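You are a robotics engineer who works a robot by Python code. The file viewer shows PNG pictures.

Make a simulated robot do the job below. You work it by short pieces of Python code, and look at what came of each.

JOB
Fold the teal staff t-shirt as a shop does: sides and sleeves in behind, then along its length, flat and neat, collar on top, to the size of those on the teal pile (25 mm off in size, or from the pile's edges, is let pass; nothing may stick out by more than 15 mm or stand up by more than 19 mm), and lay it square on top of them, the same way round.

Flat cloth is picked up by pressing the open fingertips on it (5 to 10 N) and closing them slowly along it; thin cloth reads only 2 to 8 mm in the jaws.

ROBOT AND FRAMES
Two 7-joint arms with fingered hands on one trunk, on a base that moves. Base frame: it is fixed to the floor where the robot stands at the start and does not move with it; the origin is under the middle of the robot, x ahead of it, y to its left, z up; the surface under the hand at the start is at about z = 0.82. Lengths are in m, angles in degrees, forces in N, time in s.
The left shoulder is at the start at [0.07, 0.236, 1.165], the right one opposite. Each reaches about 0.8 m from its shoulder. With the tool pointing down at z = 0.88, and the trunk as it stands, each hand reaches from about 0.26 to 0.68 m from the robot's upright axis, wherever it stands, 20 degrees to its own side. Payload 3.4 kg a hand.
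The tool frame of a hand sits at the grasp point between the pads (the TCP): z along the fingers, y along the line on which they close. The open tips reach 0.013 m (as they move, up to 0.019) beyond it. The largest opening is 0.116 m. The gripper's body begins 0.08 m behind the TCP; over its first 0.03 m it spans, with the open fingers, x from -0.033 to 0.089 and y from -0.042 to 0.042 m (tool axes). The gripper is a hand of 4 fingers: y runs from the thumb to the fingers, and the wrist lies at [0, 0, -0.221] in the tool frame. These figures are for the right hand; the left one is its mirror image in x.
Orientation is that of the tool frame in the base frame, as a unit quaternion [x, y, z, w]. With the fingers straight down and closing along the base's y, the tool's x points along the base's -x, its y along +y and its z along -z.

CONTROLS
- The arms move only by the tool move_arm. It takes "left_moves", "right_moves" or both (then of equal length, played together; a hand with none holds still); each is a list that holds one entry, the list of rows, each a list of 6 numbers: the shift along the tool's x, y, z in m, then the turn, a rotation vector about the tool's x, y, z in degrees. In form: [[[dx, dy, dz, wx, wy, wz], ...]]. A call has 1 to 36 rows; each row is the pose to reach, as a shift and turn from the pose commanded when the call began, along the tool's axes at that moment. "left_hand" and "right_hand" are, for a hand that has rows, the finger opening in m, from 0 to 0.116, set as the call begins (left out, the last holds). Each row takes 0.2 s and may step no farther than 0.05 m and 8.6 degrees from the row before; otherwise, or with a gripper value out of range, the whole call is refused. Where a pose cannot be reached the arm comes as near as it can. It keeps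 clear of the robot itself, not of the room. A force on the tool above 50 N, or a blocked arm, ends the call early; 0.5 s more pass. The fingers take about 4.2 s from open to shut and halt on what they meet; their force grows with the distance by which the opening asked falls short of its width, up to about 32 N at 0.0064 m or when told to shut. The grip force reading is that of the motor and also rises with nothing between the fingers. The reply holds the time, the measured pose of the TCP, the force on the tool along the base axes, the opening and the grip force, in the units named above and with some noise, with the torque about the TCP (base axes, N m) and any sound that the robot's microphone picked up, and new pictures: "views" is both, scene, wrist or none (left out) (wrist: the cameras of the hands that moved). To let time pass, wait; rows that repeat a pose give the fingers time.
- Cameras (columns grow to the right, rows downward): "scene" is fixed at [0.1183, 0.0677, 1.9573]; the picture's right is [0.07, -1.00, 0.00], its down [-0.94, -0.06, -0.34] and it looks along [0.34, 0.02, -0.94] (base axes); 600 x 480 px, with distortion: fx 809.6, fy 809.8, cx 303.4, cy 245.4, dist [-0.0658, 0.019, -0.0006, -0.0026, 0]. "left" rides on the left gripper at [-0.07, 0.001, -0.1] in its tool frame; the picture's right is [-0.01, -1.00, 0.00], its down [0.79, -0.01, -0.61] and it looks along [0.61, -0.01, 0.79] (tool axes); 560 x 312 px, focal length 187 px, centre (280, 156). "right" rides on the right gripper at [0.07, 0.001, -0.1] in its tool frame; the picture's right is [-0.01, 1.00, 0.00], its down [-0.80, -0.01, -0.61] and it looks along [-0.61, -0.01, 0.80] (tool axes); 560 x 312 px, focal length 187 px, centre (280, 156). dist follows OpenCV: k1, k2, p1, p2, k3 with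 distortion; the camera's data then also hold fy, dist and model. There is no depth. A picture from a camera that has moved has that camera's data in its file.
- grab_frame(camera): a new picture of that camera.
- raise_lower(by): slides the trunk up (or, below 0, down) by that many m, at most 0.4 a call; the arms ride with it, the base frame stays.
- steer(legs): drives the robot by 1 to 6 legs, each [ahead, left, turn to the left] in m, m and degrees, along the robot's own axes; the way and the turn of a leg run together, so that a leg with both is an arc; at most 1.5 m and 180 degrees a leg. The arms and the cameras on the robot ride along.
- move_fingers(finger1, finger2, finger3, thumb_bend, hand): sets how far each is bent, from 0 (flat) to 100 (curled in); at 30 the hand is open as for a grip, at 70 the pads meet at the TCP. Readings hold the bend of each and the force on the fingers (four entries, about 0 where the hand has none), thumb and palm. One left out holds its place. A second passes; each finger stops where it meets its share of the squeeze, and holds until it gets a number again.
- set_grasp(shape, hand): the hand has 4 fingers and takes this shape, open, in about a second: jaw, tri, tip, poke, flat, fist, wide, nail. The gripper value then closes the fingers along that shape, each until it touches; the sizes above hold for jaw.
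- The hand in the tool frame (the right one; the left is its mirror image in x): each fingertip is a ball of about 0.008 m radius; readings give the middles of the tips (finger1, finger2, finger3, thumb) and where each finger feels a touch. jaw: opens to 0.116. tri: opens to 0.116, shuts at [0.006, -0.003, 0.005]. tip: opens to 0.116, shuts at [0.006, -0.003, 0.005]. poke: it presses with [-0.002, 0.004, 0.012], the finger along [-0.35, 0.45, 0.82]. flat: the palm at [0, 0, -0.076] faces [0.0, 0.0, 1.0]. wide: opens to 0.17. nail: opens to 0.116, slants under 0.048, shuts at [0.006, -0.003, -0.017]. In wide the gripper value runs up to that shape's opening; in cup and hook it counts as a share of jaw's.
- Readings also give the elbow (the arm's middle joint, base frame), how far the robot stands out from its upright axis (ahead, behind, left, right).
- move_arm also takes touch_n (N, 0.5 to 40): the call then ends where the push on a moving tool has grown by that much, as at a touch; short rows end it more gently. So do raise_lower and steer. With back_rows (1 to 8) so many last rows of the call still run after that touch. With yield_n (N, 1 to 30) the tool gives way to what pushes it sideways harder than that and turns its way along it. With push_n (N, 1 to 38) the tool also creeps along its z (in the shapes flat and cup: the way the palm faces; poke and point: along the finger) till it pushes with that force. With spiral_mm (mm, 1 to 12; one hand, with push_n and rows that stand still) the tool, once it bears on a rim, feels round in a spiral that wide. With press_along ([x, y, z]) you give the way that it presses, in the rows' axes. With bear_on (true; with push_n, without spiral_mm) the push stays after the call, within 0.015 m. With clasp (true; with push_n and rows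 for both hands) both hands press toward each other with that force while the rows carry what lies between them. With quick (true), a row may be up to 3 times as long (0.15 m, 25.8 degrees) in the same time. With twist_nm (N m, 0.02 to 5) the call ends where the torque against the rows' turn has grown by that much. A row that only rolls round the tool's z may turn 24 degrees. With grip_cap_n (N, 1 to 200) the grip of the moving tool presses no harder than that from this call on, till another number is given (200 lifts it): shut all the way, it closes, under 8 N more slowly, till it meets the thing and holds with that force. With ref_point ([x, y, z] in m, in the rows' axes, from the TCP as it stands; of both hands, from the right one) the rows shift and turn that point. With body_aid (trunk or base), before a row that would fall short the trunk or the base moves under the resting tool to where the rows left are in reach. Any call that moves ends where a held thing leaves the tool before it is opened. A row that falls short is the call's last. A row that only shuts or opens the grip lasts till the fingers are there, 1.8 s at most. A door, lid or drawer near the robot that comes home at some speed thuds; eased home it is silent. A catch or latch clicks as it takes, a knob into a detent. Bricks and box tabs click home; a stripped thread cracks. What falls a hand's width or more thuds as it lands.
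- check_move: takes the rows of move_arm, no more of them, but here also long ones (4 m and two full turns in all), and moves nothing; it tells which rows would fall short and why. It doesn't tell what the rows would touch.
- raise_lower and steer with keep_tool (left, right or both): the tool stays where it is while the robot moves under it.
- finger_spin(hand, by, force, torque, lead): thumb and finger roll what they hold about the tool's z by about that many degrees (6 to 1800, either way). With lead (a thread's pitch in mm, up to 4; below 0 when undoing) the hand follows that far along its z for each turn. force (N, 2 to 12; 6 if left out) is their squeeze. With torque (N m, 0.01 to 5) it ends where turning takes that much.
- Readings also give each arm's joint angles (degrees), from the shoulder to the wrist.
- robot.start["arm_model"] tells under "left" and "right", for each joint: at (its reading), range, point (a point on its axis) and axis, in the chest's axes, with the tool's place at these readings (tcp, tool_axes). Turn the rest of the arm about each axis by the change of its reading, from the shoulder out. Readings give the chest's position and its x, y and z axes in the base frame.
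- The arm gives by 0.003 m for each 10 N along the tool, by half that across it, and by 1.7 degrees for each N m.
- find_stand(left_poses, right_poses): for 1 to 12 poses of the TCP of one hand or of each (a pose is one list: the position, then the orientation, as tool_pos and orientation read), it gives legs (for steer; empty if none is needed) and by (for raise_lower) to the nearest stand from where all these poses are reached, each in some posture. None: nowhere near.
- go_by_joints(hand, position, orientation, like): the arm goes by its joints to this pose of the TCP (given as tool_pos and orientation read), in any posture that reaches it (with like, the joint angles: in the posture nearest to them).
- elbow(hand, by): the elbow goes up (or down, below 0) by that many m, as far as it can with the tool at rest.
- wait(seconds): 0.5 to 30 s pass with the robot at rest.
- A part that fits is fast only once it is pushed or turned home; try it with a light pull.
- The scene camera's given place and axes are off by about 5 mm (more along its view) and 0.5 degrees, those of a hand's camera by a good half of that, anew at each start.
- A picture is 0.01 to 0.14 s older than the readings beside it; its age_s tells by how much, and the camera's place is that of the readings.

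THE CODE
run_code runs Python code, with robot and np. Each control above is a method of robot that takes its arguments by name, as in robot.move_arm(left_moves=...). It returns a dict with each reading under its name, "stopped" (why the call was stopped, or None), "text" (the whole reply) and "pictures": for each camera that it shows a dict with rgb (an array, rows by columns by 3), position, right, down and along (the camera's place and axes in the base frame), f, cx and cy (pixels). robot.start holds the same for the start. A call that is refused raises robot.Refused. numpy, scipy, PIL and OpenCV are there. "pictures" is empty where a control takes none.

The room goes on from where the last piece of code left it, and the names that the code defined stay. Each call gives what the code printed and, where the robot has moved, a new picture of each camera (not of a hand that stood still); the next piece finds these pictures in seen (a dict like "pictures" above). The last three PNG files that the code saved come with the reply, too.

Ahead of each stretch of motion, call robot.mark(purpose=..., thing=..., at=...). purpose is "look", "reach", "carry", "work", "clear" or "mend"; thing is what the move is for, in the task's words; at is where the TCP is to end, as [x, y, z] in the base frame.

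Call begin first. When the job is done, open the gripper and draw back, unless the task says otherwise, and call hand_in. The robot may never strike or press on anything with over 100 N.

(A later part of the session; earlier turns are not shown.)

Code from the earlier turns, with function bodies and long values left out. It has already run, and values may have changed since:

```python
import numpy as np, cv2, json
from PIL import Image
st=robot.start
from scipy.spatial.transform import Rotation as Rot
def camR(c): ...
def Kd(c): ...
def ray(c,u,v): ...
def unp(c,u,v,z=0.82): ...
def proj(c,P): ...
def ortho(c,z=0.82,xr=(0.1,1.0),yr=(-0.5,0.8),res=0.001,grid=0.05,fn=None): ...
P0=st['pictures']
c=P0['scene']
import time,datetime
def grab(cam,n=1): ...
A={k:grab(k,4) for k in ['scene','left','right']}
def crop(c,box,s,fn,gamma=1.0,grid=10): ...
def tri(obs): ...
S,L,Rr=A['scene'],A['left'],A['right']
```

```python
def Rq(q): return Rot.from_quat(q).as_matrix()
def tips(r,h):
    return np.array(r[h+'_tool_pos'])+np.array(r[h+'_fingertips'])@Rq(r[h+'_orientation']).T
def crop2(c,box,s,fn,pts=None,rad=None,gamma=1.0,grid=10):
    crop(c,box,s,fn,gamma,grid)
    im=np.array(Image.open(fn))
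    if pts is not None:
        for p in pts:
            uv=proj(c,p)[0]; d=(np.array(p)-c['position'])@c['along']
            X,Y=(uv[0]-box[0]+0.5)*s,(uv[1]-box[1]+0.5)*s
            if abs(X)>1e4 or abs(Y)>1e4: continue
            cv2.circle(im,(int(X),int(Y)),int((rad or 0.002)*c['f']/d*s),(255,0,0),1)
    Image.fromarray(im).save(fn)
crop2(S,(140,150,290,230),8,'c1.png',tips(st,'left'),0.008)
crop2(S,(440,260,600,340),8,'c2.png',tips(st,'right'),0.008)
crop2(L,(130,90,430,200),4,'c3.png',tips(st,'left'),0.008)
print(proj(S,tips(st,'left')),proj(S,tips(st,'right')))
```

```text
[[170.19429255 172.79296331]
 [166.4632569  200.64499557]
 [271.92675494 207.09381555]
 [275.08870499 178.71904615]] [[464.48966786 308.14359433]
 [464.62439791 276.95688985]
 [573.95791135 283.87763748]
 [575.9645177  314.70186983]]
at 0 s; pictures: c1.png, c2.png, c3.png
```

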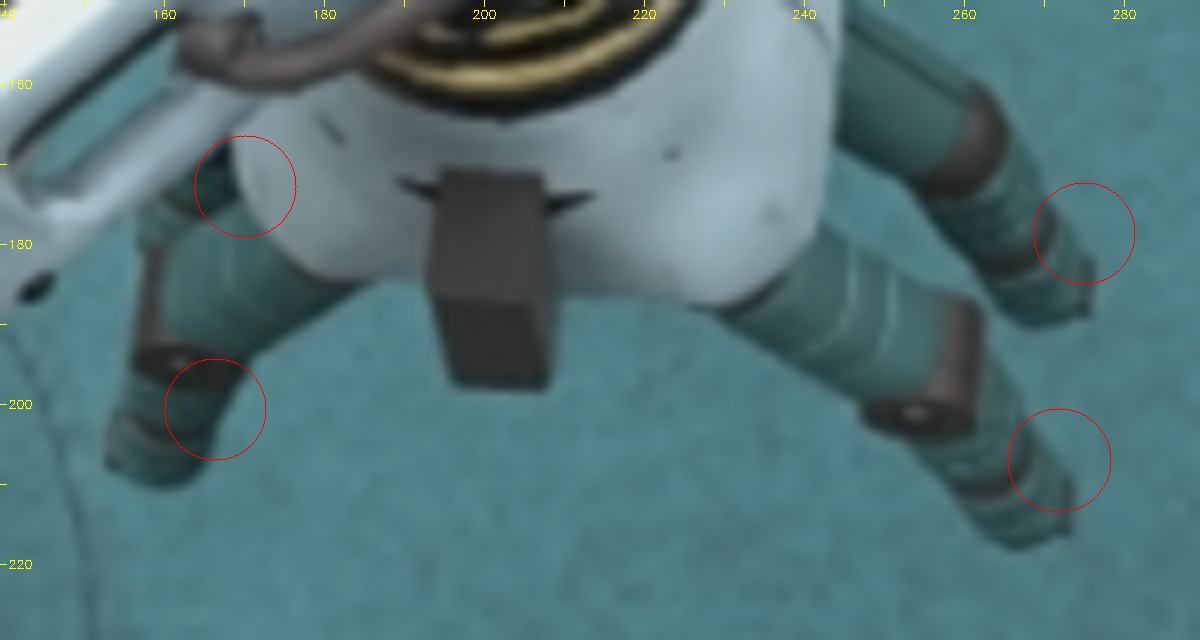

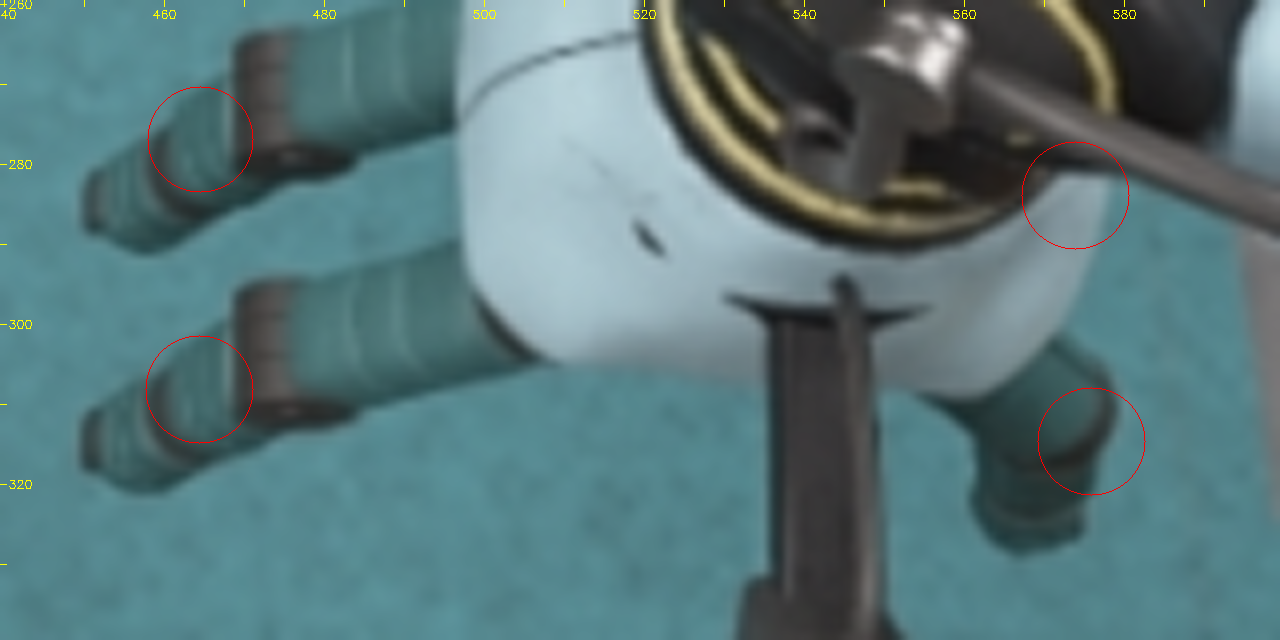

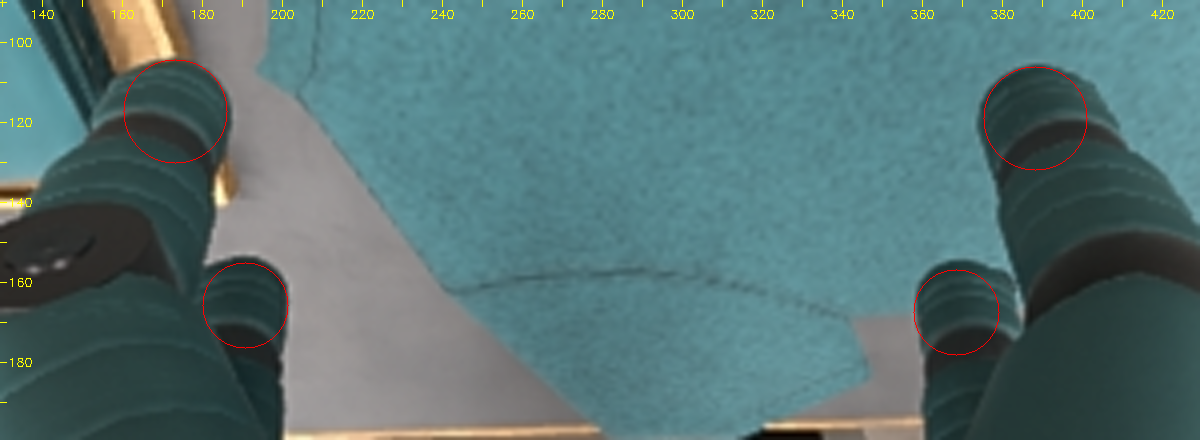

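```python
from scipy.optimize import least_squares
def adj(c,p):
    # p: rotvec (camera axes, rad), shift (camera axes)
    c=dict(c); R0=camR(c); U,_,Vt=np.linalg.svd(R0); R0=U@Vt
    R1=Rot.from_rotvec(p[:3]).as_matrix()@R0
    c['position']=np.array(c['position'])+R0.T@p[3:6]
    c['right'],c['down'],c['along']=R1
    return c
tl,tr=tips(st,'left'),tips(st,'right')
known=[('S',tl[1],(159.5,204.3)),('S',tl[2],(266.5,211.7)),('S',tl[3],(269,184)),('S',tr[0],(457.5,314.3)),('S',tr[1],(457.5,284.3)),('S',tr[3],(567.5,322))]
flat=[[('S',(565,96)),('R',(229.5,223.5))],[('L',(533,157.5)),('R',(138.8,19))],[('S',(118.5,290)),('L',(193.8,107.5))],[('S',(319,407)),('L',(342.3,168.6))],[('S',(332,441)),('L',(347,184))],[('S',(157,381)),('L',(241,162))],[('S',(597,54)),('R',(216.5,239))],[('S',(129,299)),('L',(203.5,113.5))]]
free=[[('S',(128,81)),('R',(480,217.5))],[('S',(93,330)),('L',(186.5,140.5))]]
C0={'S':S,'L':L,'R':Rr}
def res(x):
    C={k:adj(C0[k],x[6*i:6*i+6]) for i,k in enumerate('SLR')}; zt=x[18]; r=[]
    for k,P,uv in known: r+=list((proj(C[k],P)[0]-uv)/1.0)
    j=19
    for o in flat:
        P=[x[j],x[j+1],zt]; j+=2
        for k,uv in o: r+=list((proj(C[k],P)[0]-uv)/0.7)
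    for o in free:
        P=x[j:j+3]; j+=3
        for k,uv in o: r+=list((proj(C[k],P)[0]-uv)/0.7)
    r+=list(x[0:3]/np.radians(0.5))+list(x[3:6]/[.005,.005,.01])
    for i in (6,12): r+=list(x[i:i+3]/np.radians(0.3))+list(x[i+3:i+6]/.002)
    r.append((zt-0.822)/0.01)
    return np.array(r)
x0=np.r_[np.zeros(18),0.82,np.concatenate([unp(C0[o[0][0]],*o[0][1])[:2] for o in flat]),np.concatenate([unp(C0[o[0][0]],*o[0][1]) for o in free])]
sol=least_squares(res,x0); x=sol.x
print(sol.fun.round(1)); print(np.degrees(x[:3]),x[3:6],np.degrees(x[6:9]),x[9:12],np.degrees(x[12:15]),x[15:18],x[18]); print(x[19:35].reshape(-1,2).round(3),x[35:].round(3))
CAL={'scene':x[:6],'left':x[6:12],'right':x[12:18]}
S2,L2,R2=adj(S,CAL['scene']),adj(L,CAL['left']),adj(Rr,CAL['right'])
for n,o in dict(pileTR=[(S2,(95,103)),(R2,(519,212))],collarR=[(S2,(61,87)),(R2,(533,214))]).items():
    p,e=tri(o); print(n,p.round(3),e)
for z in (0.84,0.85,0.86,0.87):
    print(z,'S BR',unp(S2,72,301,z).round(3),'S edge',unp(S2,75.5,245,z).round(3),'S TR',unp(S2,96,105,z).round(3),'tip',unp(S2,61,87,z).round(3))
    print('   L edge',unp(L2,93,0,z).round(3),unp(L2,152,120,z).round(3),'L near',unp(L2,135,135,z).round(3),unp(L2,10,136.5,z).round(3),unp(L2,0,132,z).round(3))
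```

```text
[ 0.9  0.5 -0.7  0.4  0.2 -0.2 -0.4  0.2 -0.  -0.9  0.6 -0.1  0.3 -0.
  0.5 -0.2 -0.2 -0.1 -0.1  0.1  0.7  0.6 -0.9 -0.3 -0.2 -0.5  0.3  1.1
 -0.1  0.3  0.1 -0.8 -0.4 -0.2  0.7  0.2 -0.  -0.1 -0.1 -0.2 -0.3 -0.1
  0.3 -0.1 -0.1  0.1 -0.1  0.2 -0.3 -0.2  0.4  0.  -0.5 -0.9  0.9  0.1
 -0.4 -0.2  0.1 -0.7  0.1  0.9  0.1  0.  -0.4 -0.4 -0.1  0.1 -0.   0.2
 -0.2]
[-0.24645822 -0.43343744  0.45880838] [ 0.00042766 -0.00213464 -0.00151423] [ 0.02055847 -0.20870438  0.04227383] [1.77355528e-03 2.24551828e-04 3.40969131e-05] [-0.1085319  -0.11316081 -0.01758246] [ 2.74405037e-04 -4.01362764e-05  4.80449403e-04] 0.820231945551003
[[ 0.832 -0.322]
 [ 0.341 -0.365]
 [ 0.449  0.352]
 [ 0.302  0.047]
 [ 0.255  0.026]
 [ 0.321  0.279]
 [ 0.918 -0.38 ]
 [ 0.438  0.335]] [0.796 0.388 0.832 0.385 0.377 0.831]
pileTR [0.737 0.426 0.857] [[-0.2, 0.4], [-0.2, 0.2]]
collarR [0.763 0.488 0.848] [[-1.2, 2.4], [-1.1, 1.3]]
0.84 S BR [0.423 0.412 0.84 ] S edge [0.508 0.421 0.84 ] S TR [0.744 0.429 0.84 ] tip [0.772 0.49  0.84 ]
   L edge [0.598 0.429 0.84 ] [0.433 0.422 0.84 ] L near [0.402 0.466 0.84 ] [0.396 0.704 0.84 ] [0.406 0.714 0.84 ]
0.85 S BR [0.42  0.409 0.85 ] S edge [0.505 0.418 0.85 ] S TR [0.738 0.426 0.85 ] tip [0.766 0.487 0.85 ]
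   L edge [0.597 0.421 0.85 ] [0.438 0.414 0.85 ] L near [0.408 0.457 0.85 ] [0.402 0.687 0.85 ] [0.412 0.697 0.85 ]
0.86 S BR [0.417 0.406 0.86 ] S edge [0.501 0.415 0.86 ] S TR [0.733 0.423 0.86 ] tip [0.76  0.483 0.86 ]
   L edge [0.597 0.413 0.86 ] [0.443 0.407 0.86 ] L near [0.414 0.449 0.86 ] [0.409 0.67  0.86 ] [0.418 0.68  0.86 ]
0.87 S BR [0.415 0.403 0.87 ] S edge [0.498 0.412 0.87 ] S TR [0.727 0.42  0.87 ] tip [0.755 0.479 0.87 ]
   L edge [0.597 0.406 0.87 ] [0.449 0.4   0.87 ] L near [0.42 0.44 0.87] [0.415 0.654 0.87 ] [0.424 0.663 0.87 ]
at 0 s; pictures: none, as the robot has not moved
```

```python
print('tray NL',unp(L2,20,143.3,0.831).round(3),'table NL',unp(L2,76,202.5,0.82).round(3),'table NR',unp(L2,511.5,192,0.82).round(3))
HC=np.array([0.5865,-0.3435]); ang=np.radians(5.0)
eu=np.array([-np.sin(ang),np.cos(ang)]); ev=np.array([np.cos(ang),np.sin(ang)])
def W(u,v,z=0.82): return np.r_[HC+u*eu+v*ev,z]
def UV(p): d=np.array(p[:2])-HC; return np.array([d@eu,d@ev])
for n,uv in dict(armpitfar=(312,96),sl1=(322,71),sl2=(242,30),sl3=(210,65)).items(): print(n,UV(unp(S2,*uv)).round(3),unp(S2,*uv).round(3))
R0=np.diag([-1.,1,-1])
def ori(yaw,tilt=0,tdir=0):
    # yaw about z from the start orientation; then fingers lean by tilt towards azimuth tdir
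    a=np.radians(tdir); ax=np.array([np.sin(a),-np.cos(a),0])
    return Rot.from_rotvec(ax*np.radians(tilt)).as_matrix()@Rot.from_euler('z',yaw,degrees=True).as_matrix()@R0
last=st
CMD={h:(np.array(st[h+'_tool_pos']),Rq(st[h+'_orientation'])) for h in('left','right')}
def sync(r,hands=('left','right')):
    for h in hands: CMD[h]=(np.array(r[h+'_tool_pos']),Rq(r[h+'_orientation']))
def rows_of(h,poses):
    p0,Ra=CMD[h]
    return [[list(map(float,np.r_[Ra.T@(np.array(p)-p0),np.degrees(Rot.from_matrix(Ra.T@R).as_rotvec())])) for p,R in poses]]
def chk(**kw):
    r=robot.check_move(**{h+'_moves':rows_of(h,p) for h,p in kw.items()}); print(r['text']); return r
def pose7(p,R): return list(map(float,np.r_[p,Rot.from_matrix(R).as_quat()]))
Y=ori(95)
chk(left=[(W(.49,-.30,.92),Y),(W(.49,-.30,.835),Y),(W(.49,-.14,.98),Y),(W(.49,0.02,.84),Y),(W(.49,0.12,.84),Y)],right=[(W(.03,-.22,.92),Y),(W(.03,-.22,.835),Y),(W(.03,-.14,.90),Y),(W(.03,-.06,.84),Y),(W(.03,0,.84),Y)])
r=robot.find_stand(left_poses=[pose7(W(.49,.33,.835),Y),pose7(W(.49,-0.1,.84),Y)],right_poses=[pose7(W(.03,.225,.835),Y),pose7(W(.03,0,.84),Y)]); print(r['text'] if isinstance(r,dict) and 'text' in r else r)
```

```text
tray NL [0.374 0.712 0.831] table NL [0.175 0.74  0.82 ] table NR [ 0.228 -0.405  0.82 ]
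armpitfar [0.414 0.248] [0.798 0.091 0.82 ]
sl1 [0.397 0.295] [0.846 0.078 0.82 ]
sl2 [0.529 0.376] [0.915 0.216 0.82 ]
sl3 [0.58  0.308] [0.843 0.262 0.82 ]
left hand would fall short: row 1, 2, 5 (row 1: joint 4 at its end (1 is at the shoulder); short by 0.039 m and 12.0 degrees; no clear posture reaches the last pose from here; it does with the base 0.1 m ahead and 0.0 to the left; it does with the tool turned by [3.0, -30.0, 0.0] degrees about the base axes; with body_aid the robot looks for a place from which the rows are in reach)
left fingertips at the last pose, as now bent (base frame): [[0.595, 0.168, 0.836], [0.598, 0.13, 0.836], [0.73, 0.142, 0.836], [0.726, 0.18, 0.836]]
right fingertips at the last pose, as now bent (base frame): [[0.519, -0.338, 0.835], [0.515, -0.3, 0.835], [0.647, -0.289, 0.836], [0.65, -0.327, 0.836]]
legs: None
by: None
at 0 s; pictures: scene
```

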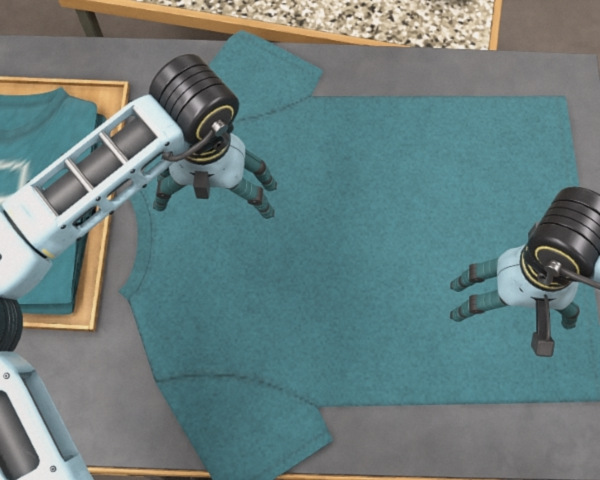

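```python
AM=st['arm_model']
def fk(h,q,full=False):
    m=AM[h]; R=np.eye(3); t=np.zeros(3); pts=[]
    for i in range(7):
        a=np.array(m['axis'][i]); a=a/np.linalg.norm(a); p=np.array(m['point'][i])
        pts.append(R@p+t)
        Ri=Rot.from_rotvec(a*np.radians(q[i]-m['at'][i])).as_matrix()
        t=R@(p-Ri@p)+t; R=R@Ri
    T=np.array(m['tool_axes']).T
    return (R@np.array(m['tcp'])+t,R@T,pts) if full else (R@np.array(m['tcp'])+t,R@T)
def ik(h,p,R,q0,base=(0,0,0),dz=0,w=2e-4):
    Rb=Rot.from_euler('z',base[2],degrees=True).as_matrix()
    pc=Rb.T@(np.array(p)-np.array([base[0],base[1],0]))-np.array([0.006,0,1.1617+dz]); Rc=Rb.T@R
    rg=np.array(AM[h]['range']); lo,hi=rg[:,0]+3,rg[:,1]-3
    q0=np.clip(q0,lo+.01,hi-.01)
    def f(q):
        a,B=fk(h,q); return np.r_[(a-pc),0.2*Rot.from_matrix(B.T@Rc).as_rotvec(),w*np.radians(q-q0)]
    s=least_squares(f,q0,bounds=(lo,hi),x_scale=50)
    return s.x,np.linalg.norm(s.fun[:6])
qL,qR=np.array(st['left_joint angles']),np.array(st['right_joint angles'])
for e in (2,5,20,60,100,141,144):
    q=qL.copy(); q[3]=e; _,_,pts=fk('left',q,True); print(e,np.linalg.norm(pts[5]-pts[1]).round(3),end='; ')
print()
for base,dz in [((0,0,0),0),((0,0,0),0.08),((-0.05,0,0),0),((0,-0.12,0),0.05),((-0.05,-0.1,0),0)]:
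    print(base,dz); q=qL
    for p in [W(.49,-.30,.90),W(.49,-.30,.835),W(.49,-.26,.93),W(.49,-.14,.98),W(.49,0.02,.84),W(.49,0.09,.84)]:
        q,e=ik('left',p,Y,q,base,dz); print('  L',p.round(3),q.round(0),round(e,3))
```

```text
2 0.578; 5 0.579; 20 0.578; 60 0.529; 100 0.415; 141 0.248; 144 0.235; 
(0, 0, 0) 0
  L [0.245 0.118 0.9  ] [  51.   39.  -68.  141. -108.  112.   99.] 0.024
  L [0.245 0.118 0.835] [  26.   40.  -61.  141. -133.  112.   85.] 0.01
  L [0.285 0.122 0.93 ] [  54.   43.  -61.  141. -103.  112.   94.] 0.005
  L [0.404 0.132 0.98 ] [ 68.  40. -59. 117. -98. 112.  77.] 0.0
  L [0.564 0.146 0.84 ] [  67.   24.  -71.   69. -113.   91.   46.] 0.0
  L [0.633 0.152 0.84 ] [  75.    4.  -71.   25. -113.   84.   25.] 0.0
(0, 0, 0) 0.08
  L [0.245 0.118 0.9  ] [  18.   39.  -57.  141. -140.  112.   80.] 0.005
  L [0.245 0.118 0.835] [  13.   42.  -62.  134. -149.   99.   77.] 0.0
  L [0.285 0.122 0.93 ] [  29.   41.  -55.  139. -129.  112.   81.] 0.0
  L [0.404 0.132 0.98 ] [  48.   36.  -52.  117. -116.  112.   70.] 0.0
  L [0.564 0.146 0.84 ] [  55.   18.  -61.   59. -126.   86.   39.] 0.0
  L [0.633 0.152 0.84 ] [  69.   -3.  -64.   11. -121.   73.   18.] 0.01
(-0.05, 0, 0) 0
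  L [0.245 0.118 0.9  ] [ 89.  48. -98. 140. -98.  85.  97.] 0.0
  L [0.245 0.118 0.835] [  82.   46. -106.  136. -110.   79.   97.] 0.0
  L [0.285 0.122 0.93 ] [ 92.  48. -94. 133. -91.  87.  89.] 0.0
  L [0.404 0.132 0.98 ] [ 96.  41. -90. 105. -85.  93.  69.] 0.0
  L [0.564 0.146 0.84 ] [ 81.  13. -95.  43. -90.  79.  35.] 0.0
  L [0.633 0.152 0.84 ] [ 80.  -2. -90.  11. -92.  74.  18.] 0.03
(0, -0.12, 0) 0.05
  L [0.245 0.118 0.9  ] [  -4.   52.  -16.  141. -123.  112.   56.] 0.037
  L [0.245 0.118 0.835] [ -27.   22.   -5.  141. -161.  112.   27.] 0.012
  L [0.285 0.122 0.93 ] [   6.   57.  -17.  141. -115.  112.   59.] 0.019
  L [0.404 0.132 0.98 ] [  39.   55.  -34.  122. -108.  112.   54.] 0.0
  L [0.564 0.146 0.84 ] [  51.   32.  -50.   66. -126.   91.   28.] 0.0
  L [0.633 0.152 0.84 ] [  71.    8.  -49.   11. -130.   78.    6.] 0.001
(-0.05, -0.1, 0) 0
  L [0.245 0.118 0.9  ] [  23.   57.  -30.  141. -110.  112.   68.] 0.015
  L [0.245 0.118 0.835] [   3.   53.  -26.  141. -129.  106.   60.] 0.001
  L [0.285 0.122 0.93 ] [  33.   58.  -33.  138. -105.  112.   67.] 0.0
  L [0.404 0.132 0.98 ] [  63.   50.  -51.  109. -101.  112.   55.] 0.0
  L [0.564 0.146 0.84 ] [  68.   24.  -64.   48. -116.   89.   25.] 0.0
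  L [0.633 0.152 0.84 ] [  77.    7.  -62.   11. -119.   77.    8.] 0.027
at 0 s; pictures: none, as the robot has not moved
```

```python
def fs(Lp,Rp):
    kw={}
    if Lp: kw['left_poses']=[pose7(*a) for a in Lp]
    if Rp: kw['right_poses']=[pose7(*a) for a in Rp]
    r=robot.find_stand(**kw); print(r.get('legs'),r.get('by'))
fs([(W(.49,-.30,.90),Y),(W(.49,-.30,.835),Y),(W(.49,-.24,.94),Y),(W(.49,-.14,.98),Y),(W(.49,0.02,.84),Y)],[(W(.03,-.22,.90),Y),(W(.03,-.22,.835),Y),(W(.03,-.06,.84),Y)])
for v in (0.2,0.26,0.30,0.33):
    fs([(W(.49,v,.835),Y)],[(W(.03,.225,.835),Y)])
fs([(W(.49,.33,.835),Y)],None)
fs([(W(.49,.33,.835),ori(5,30,5))],[(W(.03,.235,.835),ori(5,30,5))])
fs([(W(.49,.33,.835),ori(5,45,5))],[(W(.03,.235,.835),ori(5,45,5))])
```

```text
[[0.15, 0.0, 0.0]] 0.2
[[0.225, -0.075, 0.0]] -0.1
[[0.225, -0.075, 0.0]] -0.1
[[0.225, -0.075, 0.0]] -0.1
None None
[[0.15, 0.0, 0.0], [0.0, 0.0, -30.0]] -0.1
[[0.225, -0.075, 0.0]] -0.1
[[0.225, 0.0, 0.0]] 0.0
at 0 s; pictures: scene
```

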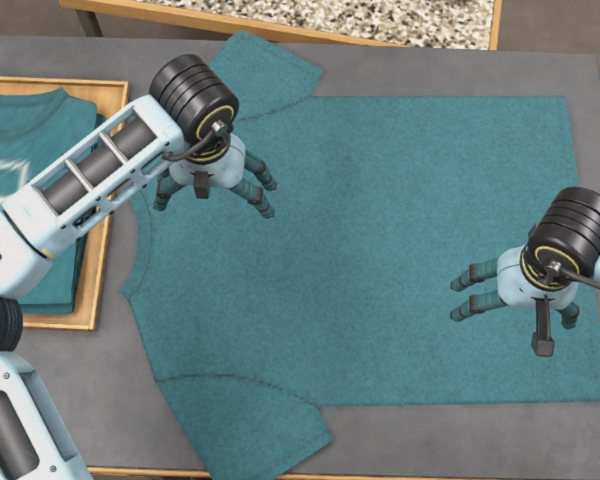

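```python
for x in (0.75,0.85,0.9,0.95,1.0,1.1):
    print(x,end=' '); fs([([x,0.2,.835],Y)],[([x,-0.2,.835],Y)])
print('pile, collar end'); fs([([0.72,0.66,.88],Y),([0.42,0.66,1.22],Y)],[([0.72,0.44,.88],Y),([0.42,0.44,1.22],Y)])
print('hem fold'); fs([(W(.02,.11,.835),ori(5))],[(W(.02,-.11,.835),ori(5))])
print('collar end'); fs([(W(.66,.11,.84),ori(5))],[(W(.66,-.11,.84),ori(5))])
```

```text
0.75 [[0.225, 0.0, 0.0]] -0.1
0.85 None None
0.9 None None
0.95 None None
1.0 None None
1.1 None None
pile, collar end
None None
hem fold
[[0.45, -0.675, 0.0], [0.0, 0.0, 60.0]] 0.0
collar end
None None
at 0 s; pictures: scene
```

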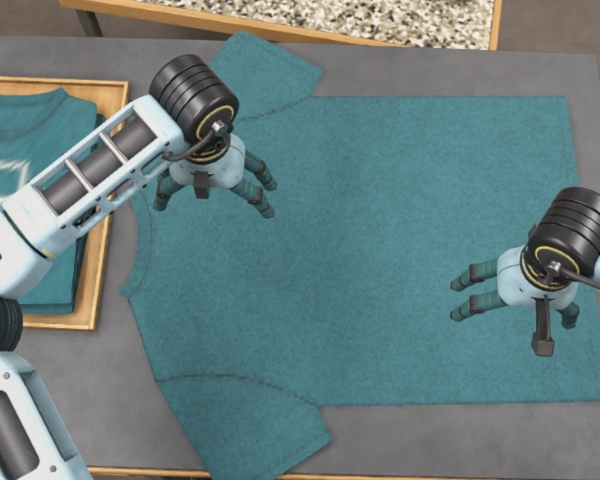

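```python
def t(n,Lp,Rp): print(n,end=': '); fs(Lp,Rp)
for x in (0.45,0.6,0.66,0.72,0.76):
    t(f'pile x={x}',[([x,0.66,.88],Y)],[([x,0.44,.88],Y)])
t('pile tilt',[([0.72,0.66,.88],ori(90,25,0))],[([0.72,0.44,.88],ori(90,25,0))])
t('pile high',[([0.42,0.66,1.22],Y)],[([0.42,0.44,1.22],Y)])
t('pile high2',[([0.42,0.66,1.22],ori(90,45,0))],[([0.42,0.44,1.22],ori(90,45,0))])
for yw in (5,95,185,-85):
    t(f'hem {yw}',[(W(.02,.11,.835),ori(yw))],[(W(.02,-.11,.835),ori(yw))])
    t(f'hem swapped {yw}',[(W(.02,-.11,.835),ori(yw))],[(W(.02,.11,.835),ori(yw))])
    t(f'collar {yw}',[(W(.66,.11,.84),ori(yw))],[(W(.66,-.11,.84),ori(yw))])
    t(f'collar swapped {yw}',[(W(.66,-.11,.84),ori(yw))],[(W(.66,.11,.84),ori(yw))])
```

```text
pile x=0.45: [[-0.075, 0.525, 0.0]] -0.1
pile x=0.6: [[0.45, 1.05, 0.0], [0.0, 0.0, -60.0]] -0.1
pile x=0.66: [[0.525, 1.05, 0.0], [0.0, 0.0, -60.0]] -0.1
pile x=0.72: [[0.6, 1.05, 0.0], [0.0, 0.0, -60.0]] -0.1
pile x=0.76: [[0.6, 1.05, 0.0], [0.0, 0.0, -60.0]] 0.0
pile tilt: [[0.6, 1.05, 0.0], [0.0, 0.0, -60.0]] 0.1
pile high: [[-0.075, 0.525, 0.0]] 0.2
pile high2: [[-0.075, 0.375, 0.0]] 0.0
hem 5: [[0.45, -0.675, 0.0], [0.0, 0.0, 60.0]] 0.0
hem swapped 5: [[0.375, -0.675, 0.0], [0.0, 0.0, 60.0]] 0.0
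collar 5: None None
collar swapped 5: None None
hem 95: [[0.45, -0.675, 0.0], [0.0, 0.0, 60.0]] 0.0
hem swapped 95: [[0.375, -0.675, 0.0], [0.0, 0.0, 60.0]] 0.0
collar 95: None None
collar swapped 95: None None
hem 185: [[0.45, -0.675, 0.0], [0.0, 0.0, 60.0]] 0.0
hem swapped 185: [[0.375, -0.675, 0.0], [0.0, 0.0, 60.0]] 0.0
collar 185: None None
collar swapped 185: None None
hem -85: [[0.45, -0.675, 0.0], [0.0, 0.0, 60.0]] 0.0
hem swapped -85: [[0.375, -0.675, 0.0], [0.0, 0.0, 60.0]] 0.0
collar -85: None None
collar swapped -85: None None
at 0 s; pictures: scene
```

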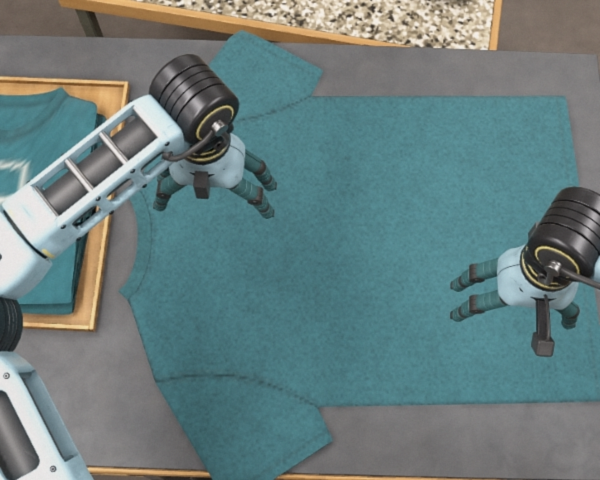

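```python
def probe(bx,by,d=0.745):
    Lp=[([bx+0.07+d,by+0.236,1.165],ori(0,90,0)),([bx+0.07,by+0.236+d,1.165],ori(90,90,90))]
    Rp=[([bx+0.07+d,by-0.236,1.165],ori(0,90,0)),([bx+0.07,by-0.236-d,1.165],ori(-90,90,-90))]
    r=robot.find_stand(left_poses=[pose7(*a) for a in Lp],right_poses=[pose7(*a) for a in Rp])
    return r.get('legs'),r.get('by')
t0=time.time()
for bx in (0,0.075,0.15,0.225):
    for by in (-0.3,-0.15,0,0.15,0.3,0.45):
        print(bx,by,probe(bx,by))
print(time.time()-t0)
```

```text
0 -0.3 (None, None)
0 -0.15 ([[0.075, -0.15, 0.0]], 0.0)
0 0 ([[0.075, 0.0, 0.0]], 0.0)
0 0.15 (None, None)
0 0.3 (None, None)
0 0.45 (None, None)
0.075 -0.3 (None, None)
0.075 -0.15 ([[0.075, -0.15, 0.0]], 0.0)
0.075 0 ([[0.15, 0.0, 0.0]], 0.0)
0.075 0.15 (None, None)
0.075 0.3 (None, None)
0.075 0.45 (None, None)
0.15 -0.3 (None, None)
0.15 -0.15 (None, None)
0.15 0 ([[0.225, 0.0, 0.0]], 0.0)
0.15 0.15 (None, None)
0.15 0.3 (None, None)
0.15 0.45 (None, None)
0.225 -0.3 (None, None)
0.225 -0.15 (None, None)
0.225 0 ([[0.225, 0.0, 0.0]], 0.0)
0.225 0.15 (None, None)
0.225 0.3 (None, None)
0.225 0.45 (None, None)
7.127318382263184
at 0 s; pictures: scene
```

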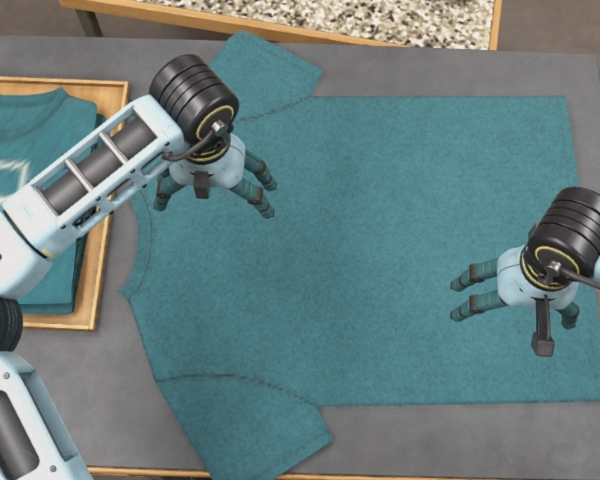

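```python
found=set()
for bx in (-0.3,-0.225,-0.15,-0.075,0,0.075,0.15):
    row=[]
    for by in np.arange(-0.45,0.76,0.075):
        l,b=probe(bx,by,0.735)
        row.append('   --    ' if l is None else ('%5.2f,%4.2f'%(l[0][0],l[0][1]) if l else '  0,0  ')+('*' if l and (len(l)>1 or l[0][2]) else ''))
    print('%6.3f'%bx,'|'.join(row))
```

```text
-0.300 -0.23,-0.45|-0.23,-0.38|-0.23,-0.30|-0.23,-0.23|-0.23,-0.15|-0.23,-0.07|-0.23,0.00|-0.23,0.07|-0.23,0.15|-0.23,0.23|-0.23,0.30|-0.23,0.38|-0.23,0.45|-0.23,0.53|-0.23,0.60|-0.23,0.68|-0.23,0.75
-0.225 -0.15,-0.45|-0.15,-0.38|-0.15,-0.30|-0.15,-0.23|-0.15,-0.15|-0.15,-0.07|-0.15,0.00|-0.15,0.07|-0.15,0.15|-0.15,0.23|-0.15,0.30|-0.15,0.38|-0.15,0.45|-0.15,0.53|-0.15,0.60|-0.15,0.68|-0.15,0.75
-0.150 -0.07,-0.45|-0.07,-0.38|-0.07,-0.30|-0.07,-0.23|-0.07,-0.15|-0.07,-0.07|-0.07,0.00|-0.07,0.07|-0.07,0.15|-0.07,0.23|-0.07,0.30|-0.07,0.38|-0.07,0.45|-0.07,0.53|-0.07,0.60|-0.15,0.68|-0.15,0.75
-0.075 -0.07,-0.45|-0.07,-0.38|-0.07,-0.30| 0.00,-0.23| 0.00,-0.15| 0.00,-0.07|  0,0  | 0.00,0.07|-0.07,0.15|-0.07,0.23|-0.07,0.30|-0.07,0.38|-0.07,0.45|-0.07,0.53|-0.07,0.60|   --    |   --    
 0.000    --    |   --    |   --    | 0.00,-0.23| 0.07,-0.15| 0.07,-0.07| 0.07,0.00| 0.00,0.07|   --    |   --    |   --    |   --    |   --    |   --    |   --    |   --    |   --    
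 0.075    --    |   --    |   --    |   --    | 0.07,-0.15| 0.15,-0.07| 0.15,0.00|   --    |   --    |   --    |   --    |   --    |   --    |   --    |   --    |   --    |   --    
 0.150    --    |   --    |   --    |   --    |   --    | 0.23,-0.07| 0.23,0.00|   --    |   --    |   --    |   --    |   --    |   --    |   --    |   --    |   --    |   --
at 0 s; pictures: scene
```

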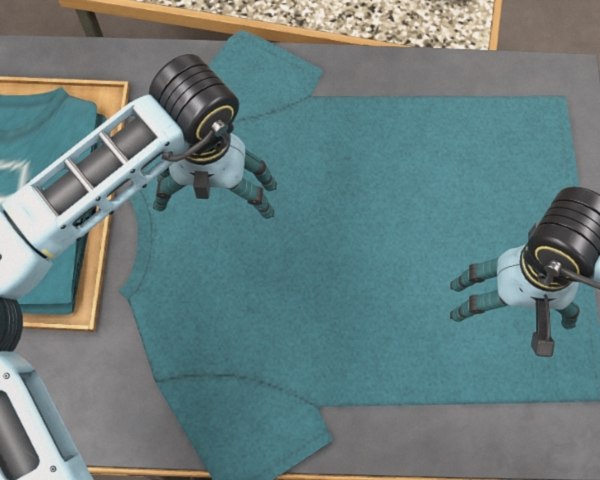

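```python
from scipy.spatial.transform import Slerp
def show(r,hands=('left','right')):
    print('t',r.get('clock'),'stopped:',r.get('stopped'),'base',r.get('robot x, y, heading'),'chest',r.get('chest position'))
    for h in hands:
        p=np.array(r[h+'_tool_pos']); e=np.degrees(Rot.from_matrix(Rq(r[h+'_orientation'])@CMD[h][1].T).as_rotvec())
        print(' ',h,p,'uv',UV(p).round(3),'dcmd mm',((p-CMD[h][0])*1000).round(1),'deg',e.round(1),'F',r[h+'_force'],'gap',r[h+'_finger_gap'],'grip',r[h+'_finger_force'],'ff',r[h+'_finger forces'],'q',r[h+'_joint angles'])
def mv(left=None,right=None,**kw):
    global last
    a={}
    if left is not None: a['left_moves']=rows_of('left',left)
    if right is not None: a['right_moves']=rows_of('right',right)
    r=robot.move_arm(**a,**kw); last=r
    for h,p in(('left',left),('right',right)):
        if p is not None: CMD[h]=(np.array(p[-1][0],float),p[-1][1])
    return r
def ease(n,k=0.25):
    # trapezoid-like progress in n rows
    t=(np.arange(n)+0.5)/n; v=np.minimum(1,np.minimum(t,1-t)/k); s=np.cumsum(v); return s/s[-1]
def path(h,wps,n,k=0.25,smooth=True):
    # spline through way points [(p,R)], starting at the commanded pose
    from scipy.interpolate import CubicSpline,PchipInterpolator
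    P=np.array([CMD[h][0]]+[w[0] for w in wps]); Rs=Rot.from_matrix([CMD[h][1]]+[w[1] for w in wps])
    d=np.linalg.norm(np.diff(P,axis=0),axis=1)+0.2*(Rs[:-1].inv()*Rs[1:]).magnitude()+1e-6
    s=np.r_[0,np.cumsum(d)]/d.sum(); s[-1]=1; u=np.clip(ease(n,k),0,1)
    pp=PchipInterpolator(s,P)(u) if smooth else np.stack([np.interp(u,s,P[:,i]) for i in range(3)],1)
    return list(zip(pp,Slerp(s,Rs)(u).as_matrix()))
def steps(h,poses):
    P=np.array([CMD[h][0]]+[p for p,_ in poses]); Rs=Rot.from_matrix([CMD[h][1]]+[R for _,R in poses])
    return np.linalg.norm(np.diff(P,axis=0),axis=1).max().round(3),np.degrees((Rs[:-1].inv()*Rs[1:]).magnitude().max()).round(1)
robot.mark(purpose='reach',thing='near sleeve and near hem corner of the teal t-shirt',at=list(map(float,W(.49,-.30,.84))))
r=robot.raise_lower(by=0.08,keep_tool='both'); show(r); sync(r)
pl=path('left',[(W(.49,-.27,.93),Y),(W(.49,-.30,.87),Y)],18); pr=path('right',[(W(.035,-.21,.93),Y),(W(.032,-.219,.87),Y)],18)
print(steps('left',pl),steps('right',pr))
chk(left=pl+[(W(.49,-.30,.835),Y),(W(.49,-.24,.94),Y),(W(.49,-.14,.98),Y),(W(.49,0.02,.84),Y),(W(.49,0.07,.84),Y)],right=pr+[(W(.03,-.22,.835),Y),(W(.03,-.20,.87),Y),(W(.03,-.14,.90),Y),(W(.03,-.06,.84),Y),(W(.03,0,.84),Y)])
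```

```text
t 2.0 stopped: None base [-0.0006, -0.0006, 0.2] chest [0.0037, 0.0, 1.2436]
  left [0.5189 0.1969 1.0442] uv [ 0.544 -0.02 ] dcmd mm [ 0.2 -0.2 -0.4] deg [0.  0.1 0. ] F [-0.3, -0.1, -0.2] gap 0.1158 grip 0.1 ff [0.0, 0.0, 0.0, 0.0, 0.0, 0.1] q [98.6, 42.5, -97.5, 90.1, -83.5, 88.4, -42.9]
  right [ 0.4053 -0.1702  1.0453] uv [ 0.188 -0.165] dcmd mm [-0.1  0.  -0.2] deg [0.  0.1 0. ] F [0.2, -0.1, 0.0] gap 0.1158 grip 0.0 ff [0.1, 0.0, 0.1, 0.1, 0.0, 0.0] q [128.5, 45.3, -127.8, 120.0, -70.6, 70.6, 152.5]
(np.float64(0.03), np.float64(7.8)) (np.float64(0.026), np.float64(7.8))
every row is in reach
left fingertips at the last pose, as now bent (base frame): [[0.545, 0.164, 0.836], [0.549, 0.126, 0.836], [0.68, 0.138, 0.837], [0.677, 0.175, 0.837]]
right fingertips at the last pose, as now bent (base frame): [[0.519, -0.338, 0.836], [0.516, -0.3, 0.836], [0.647, -0.289, 0.836], [0.651, -0.327, 0.836]]
at 2 s; pictures: scene
```

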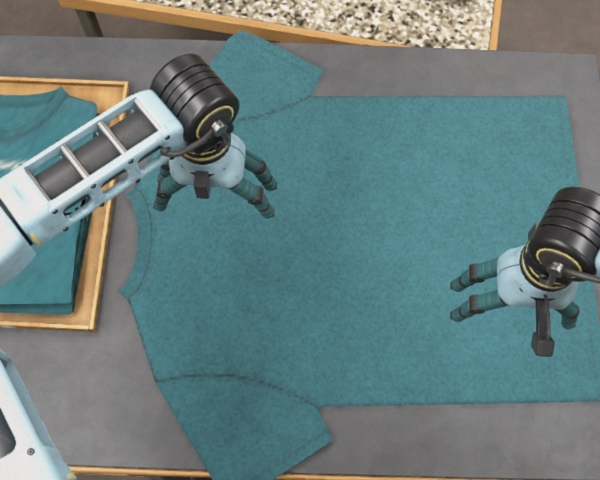

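```python
r=mv(pl,pr,left_hand=0.036,right_hand=0.036); show(r)
print(r['left_fingertips'],r['right_fingertips'],r['left_elbow'],r['right_elbow'])
```

```text
t 6.9 stopped: None base [-0.0006, -0.0006, 0.2] chest [0.0024, -0.0009, 1.2443]
  left [0.2442 0.1183 0.8706] uv [ 0.49  -0.301] dcmd mm [-0.7 -0.2  0.6] deg [ 0.2  0.1 -0.2] F [-0.1, -0.2, -0.2] gap 0.0354 grip 0.1 ff [0.0, 0.0, 0.0, 0.0, 0.0, 0.1] q [79.8, 42.9, -118.4, 138.8, -122.5, 73.8, 107.4]
  right [ 0.3647 -0.3311  0.8705] uv [ 0.032 -0.22 ] dcmd mm [-0.8 -0.4  0.5] deg [ 0.2  0.  -0.2] F [0.0, -0.2, 0.4] gap 0.0356 grip 0.1 ff [0.1, 0.0, 0.0, 0.0, 0.1, 0.0] q [93.3, 78.2, -123.0, 119.1, -105.0, 63.7, 39.4]
[[-0.0188, 0.0261, 0.0049], [0.0189, 0.0258, 0.0051], [0.0186, -0.0265, 0.0053], [-0.0193, -0.026, 0.0046]] [[0.0189, 0.0266, 0.0048], [-0.0188, 0.0261, 0.0046], [-0.0196, -0.0265, 0.005], [0.0187, -0.0257, 0.0047]] [0.2821, 0.404, 1.193] [0.15, -0.499, 1.233]
at 7 s; pictures: scene, right, left
```

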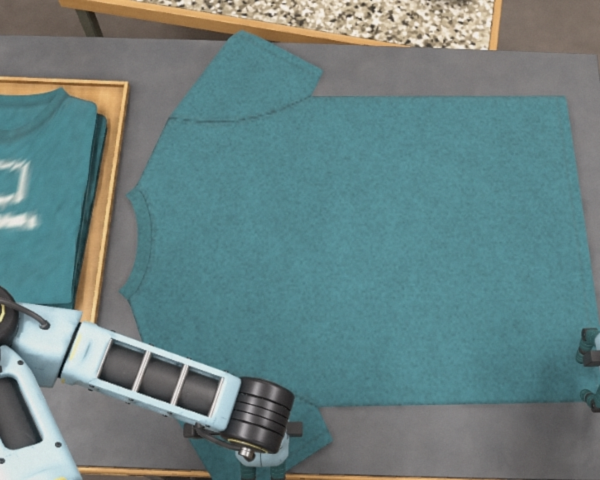

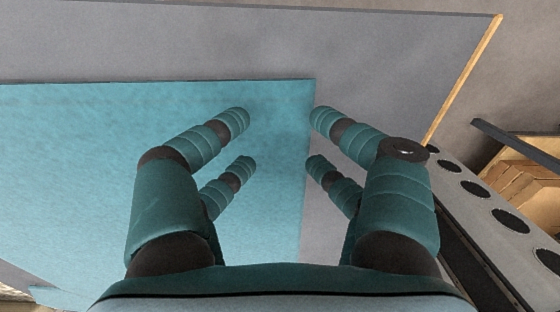

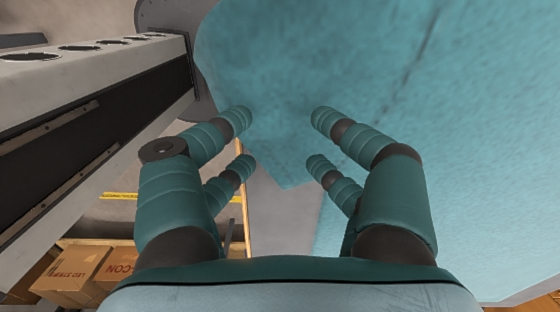

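```python
def cam(k,n=3): return adj(grab(k,n),CAL[k])
S1,L1,R1=cam('scene',4),cam('left'),cam('right')
print('corner',unp(R1,315.5,79,0.822).round(4),UV(unp(R1,315.5,79,0.822)).round(4),'side',UV(unp(R1,300,250,0.822)).round(4),'hem',UV(unp(R1,10,85,0.822)).round(4))
print('table corner',unp(R1,497,15).round(3),unp(R1,423,142).round(3),unp(R1,200,2).round(3))
ortho(L1,0.822,(0.1,0.4),(-0.05,0.25),0.0004,0.02,'c1.png')
ortho(S1,0.855,(0.35,0.82),(0.33,0.65),0.0005,0.02,'c2.png')
Image.fromarray(L1['rgb']).resize((1344,749),Image.LANCZOS).save('c3.png')
for n,uv in dict(neckfar=(126,191),necknear=(118.5,290),shfar=(171,118)).items(): print(n,UV(unp(S1,*uv,0.822)).round(3))
```

```text
corner [ 0.3406 -0.3637  0.822 ] [ 0.0013 -0.2467] side [ 0.2633 -0.2494] hem [ 0.0031 -0.0148]
table corner [ 0.233 -0.41   0.82 ] [ 0.228 -0.315  0.82 ] [ 0.419 -0.402  0.82 ]
neckfar [0.703 0.083]
necknear [ 0.705 -0.076]
shfar [0.64  0.209]
at 7 s; pictures: c1.png, c2.png, c3.png
```

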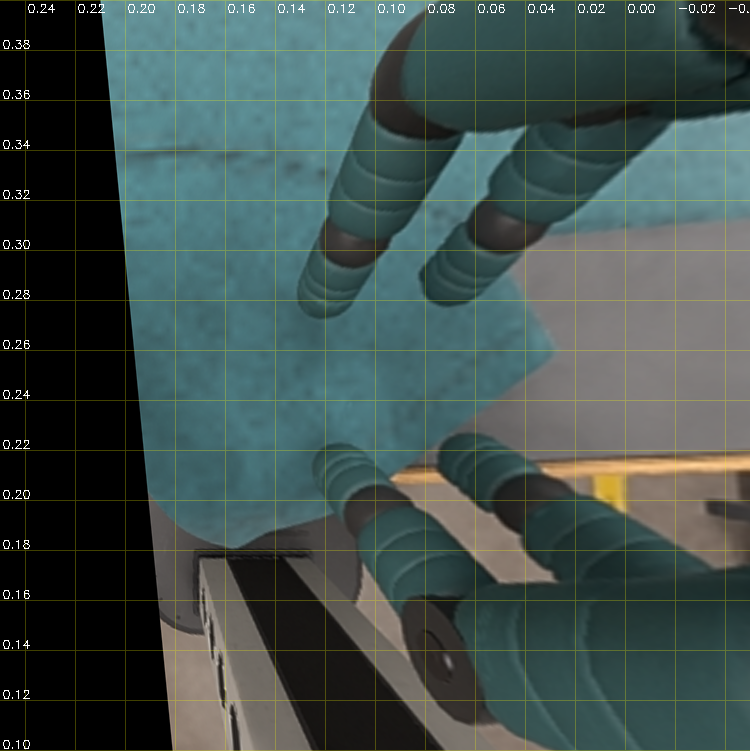

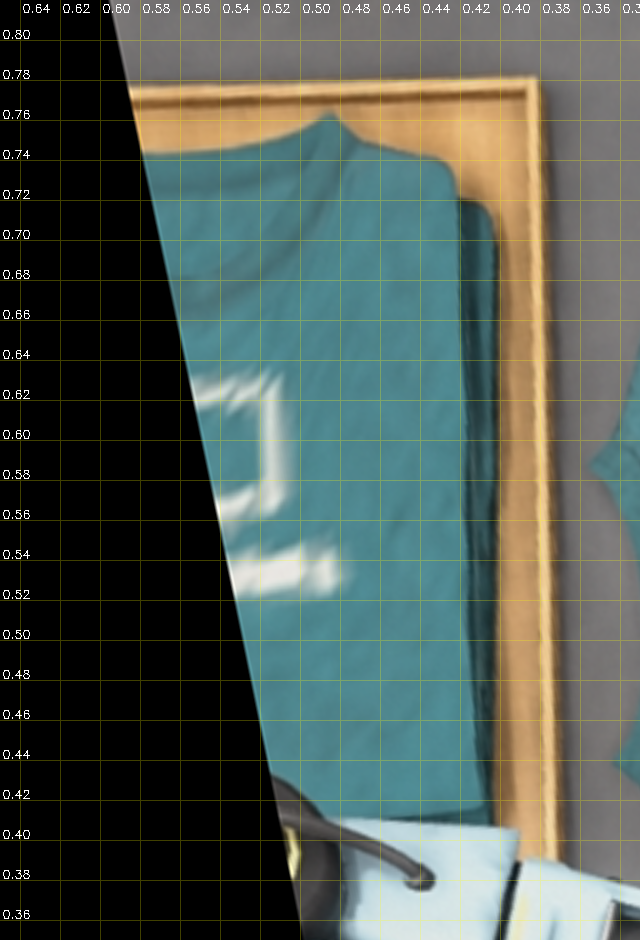

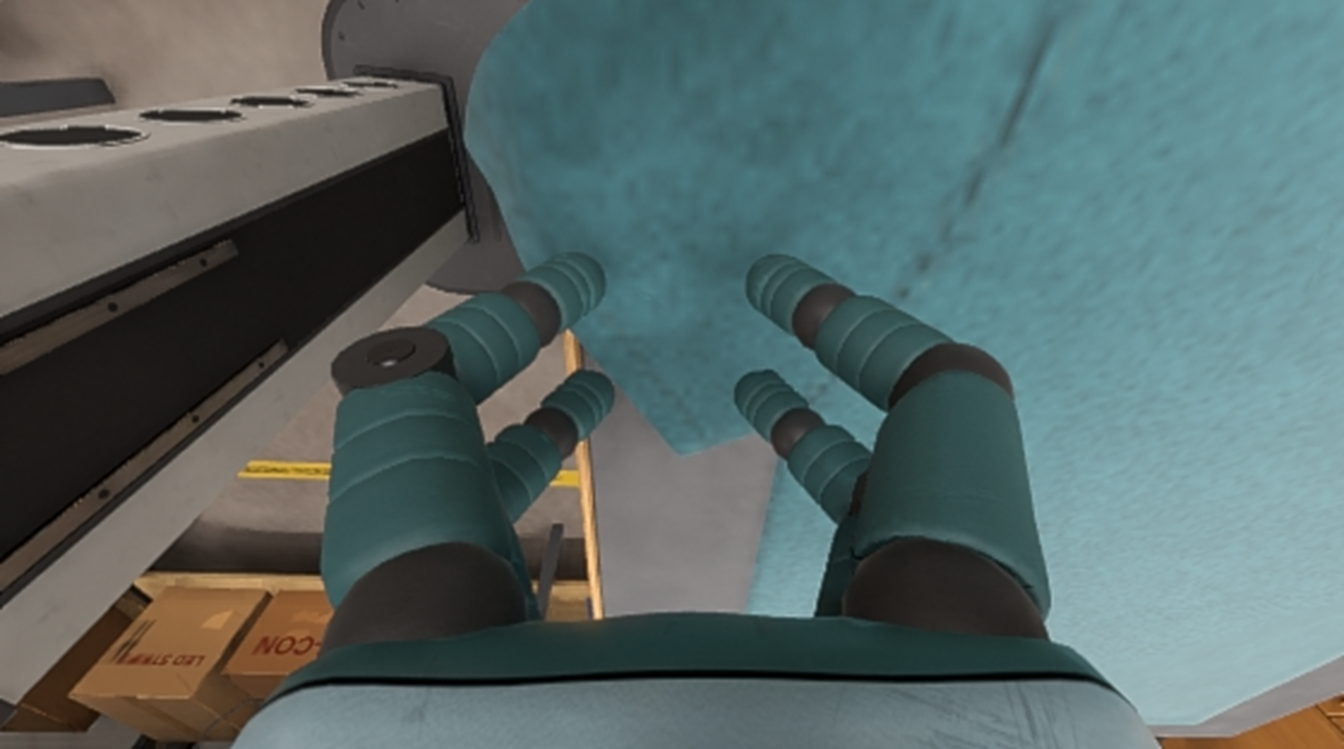

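```python
gl,gr=W(.495,-.299),W(.030,-.217)
def at(p,z): return np.r_[p[:2],z]
zs=[0.862,0.853,0.846,0.842,0.839,0.837,0.835,0.833,0.831,0.829,0.827]
r=mv([(at(gl,z),Y) for z in zs],[(at(gr,z),Y) for z in zs],touch_n=4); show(r)
print(r['text'])
```

```text
t 9.7 stopped: stopped in row 10 (left hand): the force on the tool changed by as much as was asked; the commanded pose now lies on the row's line, as far along as the tool got base [-0.0006, -0.0006, 0.2] chest [0.0023, -0.0009, 1.2442]
  left [0.2446 0.1237 0.8351] uv [ 0.495 -0.3  ] dcmd mm [-0.9  0.1  8.1] deg [ 0.2  0.2 -0.2] F [-0.4, 0.4, 2.2] gap 0.0356 grip 0.0 ff [0.0, 0.0, 0.0, 0.0, 0.0, 0.0] q [75.4, 42.5, -121.1, 134.2, -128.1, 70.7, 106.3]
  right [ 0.3669 -0.3321  0.8359] uv [ 0.03  -0.218] dcmd mm [-0.8  0.4  8.9] deg [ 0.1 -0.1 -0.2] F [-0.4, -0.3, 1.4] gap 0.0359 grip 0.0 ff [0.0, 0.0, 0.0, 0.0, 0.1, 0.1] q [88.3, 74.2, -124.0, 114.5, -107.1, 58.0, 40.5]
clock: 9.7
left_tool_pos: [0.2446, 0.1237, 0.8351]
left_orientation: [0.736, -0.677, -0.002, 0.0]
left_force: [-0.4, 0.4, 2.2]
left_ft_torque: [0.06, -0.04, 0.01]
left_finger_gap: 0.0356
left_finger_force: 0.0
left_shape: jaw
left_bend: [58.0, 58.0, 57.0, 58.0]
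left_finger forces: [0.0, 0.0, 0.0, 0.0, 0.0, 0.0]
left_fingertips: [[-0.0188, 0.0261, 0.0049], [0.019, 0.026, 0.0043], [0.0186, -0.0265, 0.0053], [-0.0193, -0.026, 0.0046]]
left_joint angles: [75.4, 42.5, -121.1, 134.2, -128.1, 70.7, 106.3]
left_elbow: [0.277, 0.403, 1.175]
right_tool_pos: [0.3669, -0.3321, 0.8359]
right_orientation: [0.736, -0.677, 0.0, -0.001]
right_force: [-0.4, -0.3, 1.4]
right_ft_torque: [-0.02, -0.1, 0.0]
right_finger_gap: 0.0359
right_finger_force: 0.0
right_shape: jaw
right_bend: [58.0, 58.0, 58.0, 57.0]
right_finger forces: [0.0, 0.0, 0.0, 0.0, 0.1, 0.1]
right_fingertips: [[0.0189, 0.0266, 0.0048], [-0.0188, 0.0261, 0.0046], [-0.0196, -0.0265, 0.005], [0.0187, -0.0257, 0.0047]]
right_joint angles: [88.3, 74.2, -124.0, 114.5, -107.1, 58.0, 40.5]
right_elbow: [0.167, -0.493, 1.225]
left joints allow a turn about the tool's z of: [300.0, -110.0]
right joints allow a turn about the tool's z of: [130.0, -210.0]
trunk travel left (down, up): [-0.751, 0.189]
robot x, y, heading: [-0.0006, -0.0006, 0.2]
stands out: [0.43, 0.26, 0.47, 0.56]
chest position: [0.0023, -0.0009, 1.2442]
chest axes: [[1.0, 0.0, -0.0019], [0.0, 1.0, 0.0007], [0.0019, -0.0007, 1.0]]
stopped in row 10 (left hand): the force on the tool changed by as much as was asked; the commanded pose now lies on the row's line, as far along as the tool got
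at 10 s; pictures: scene, right, left
```

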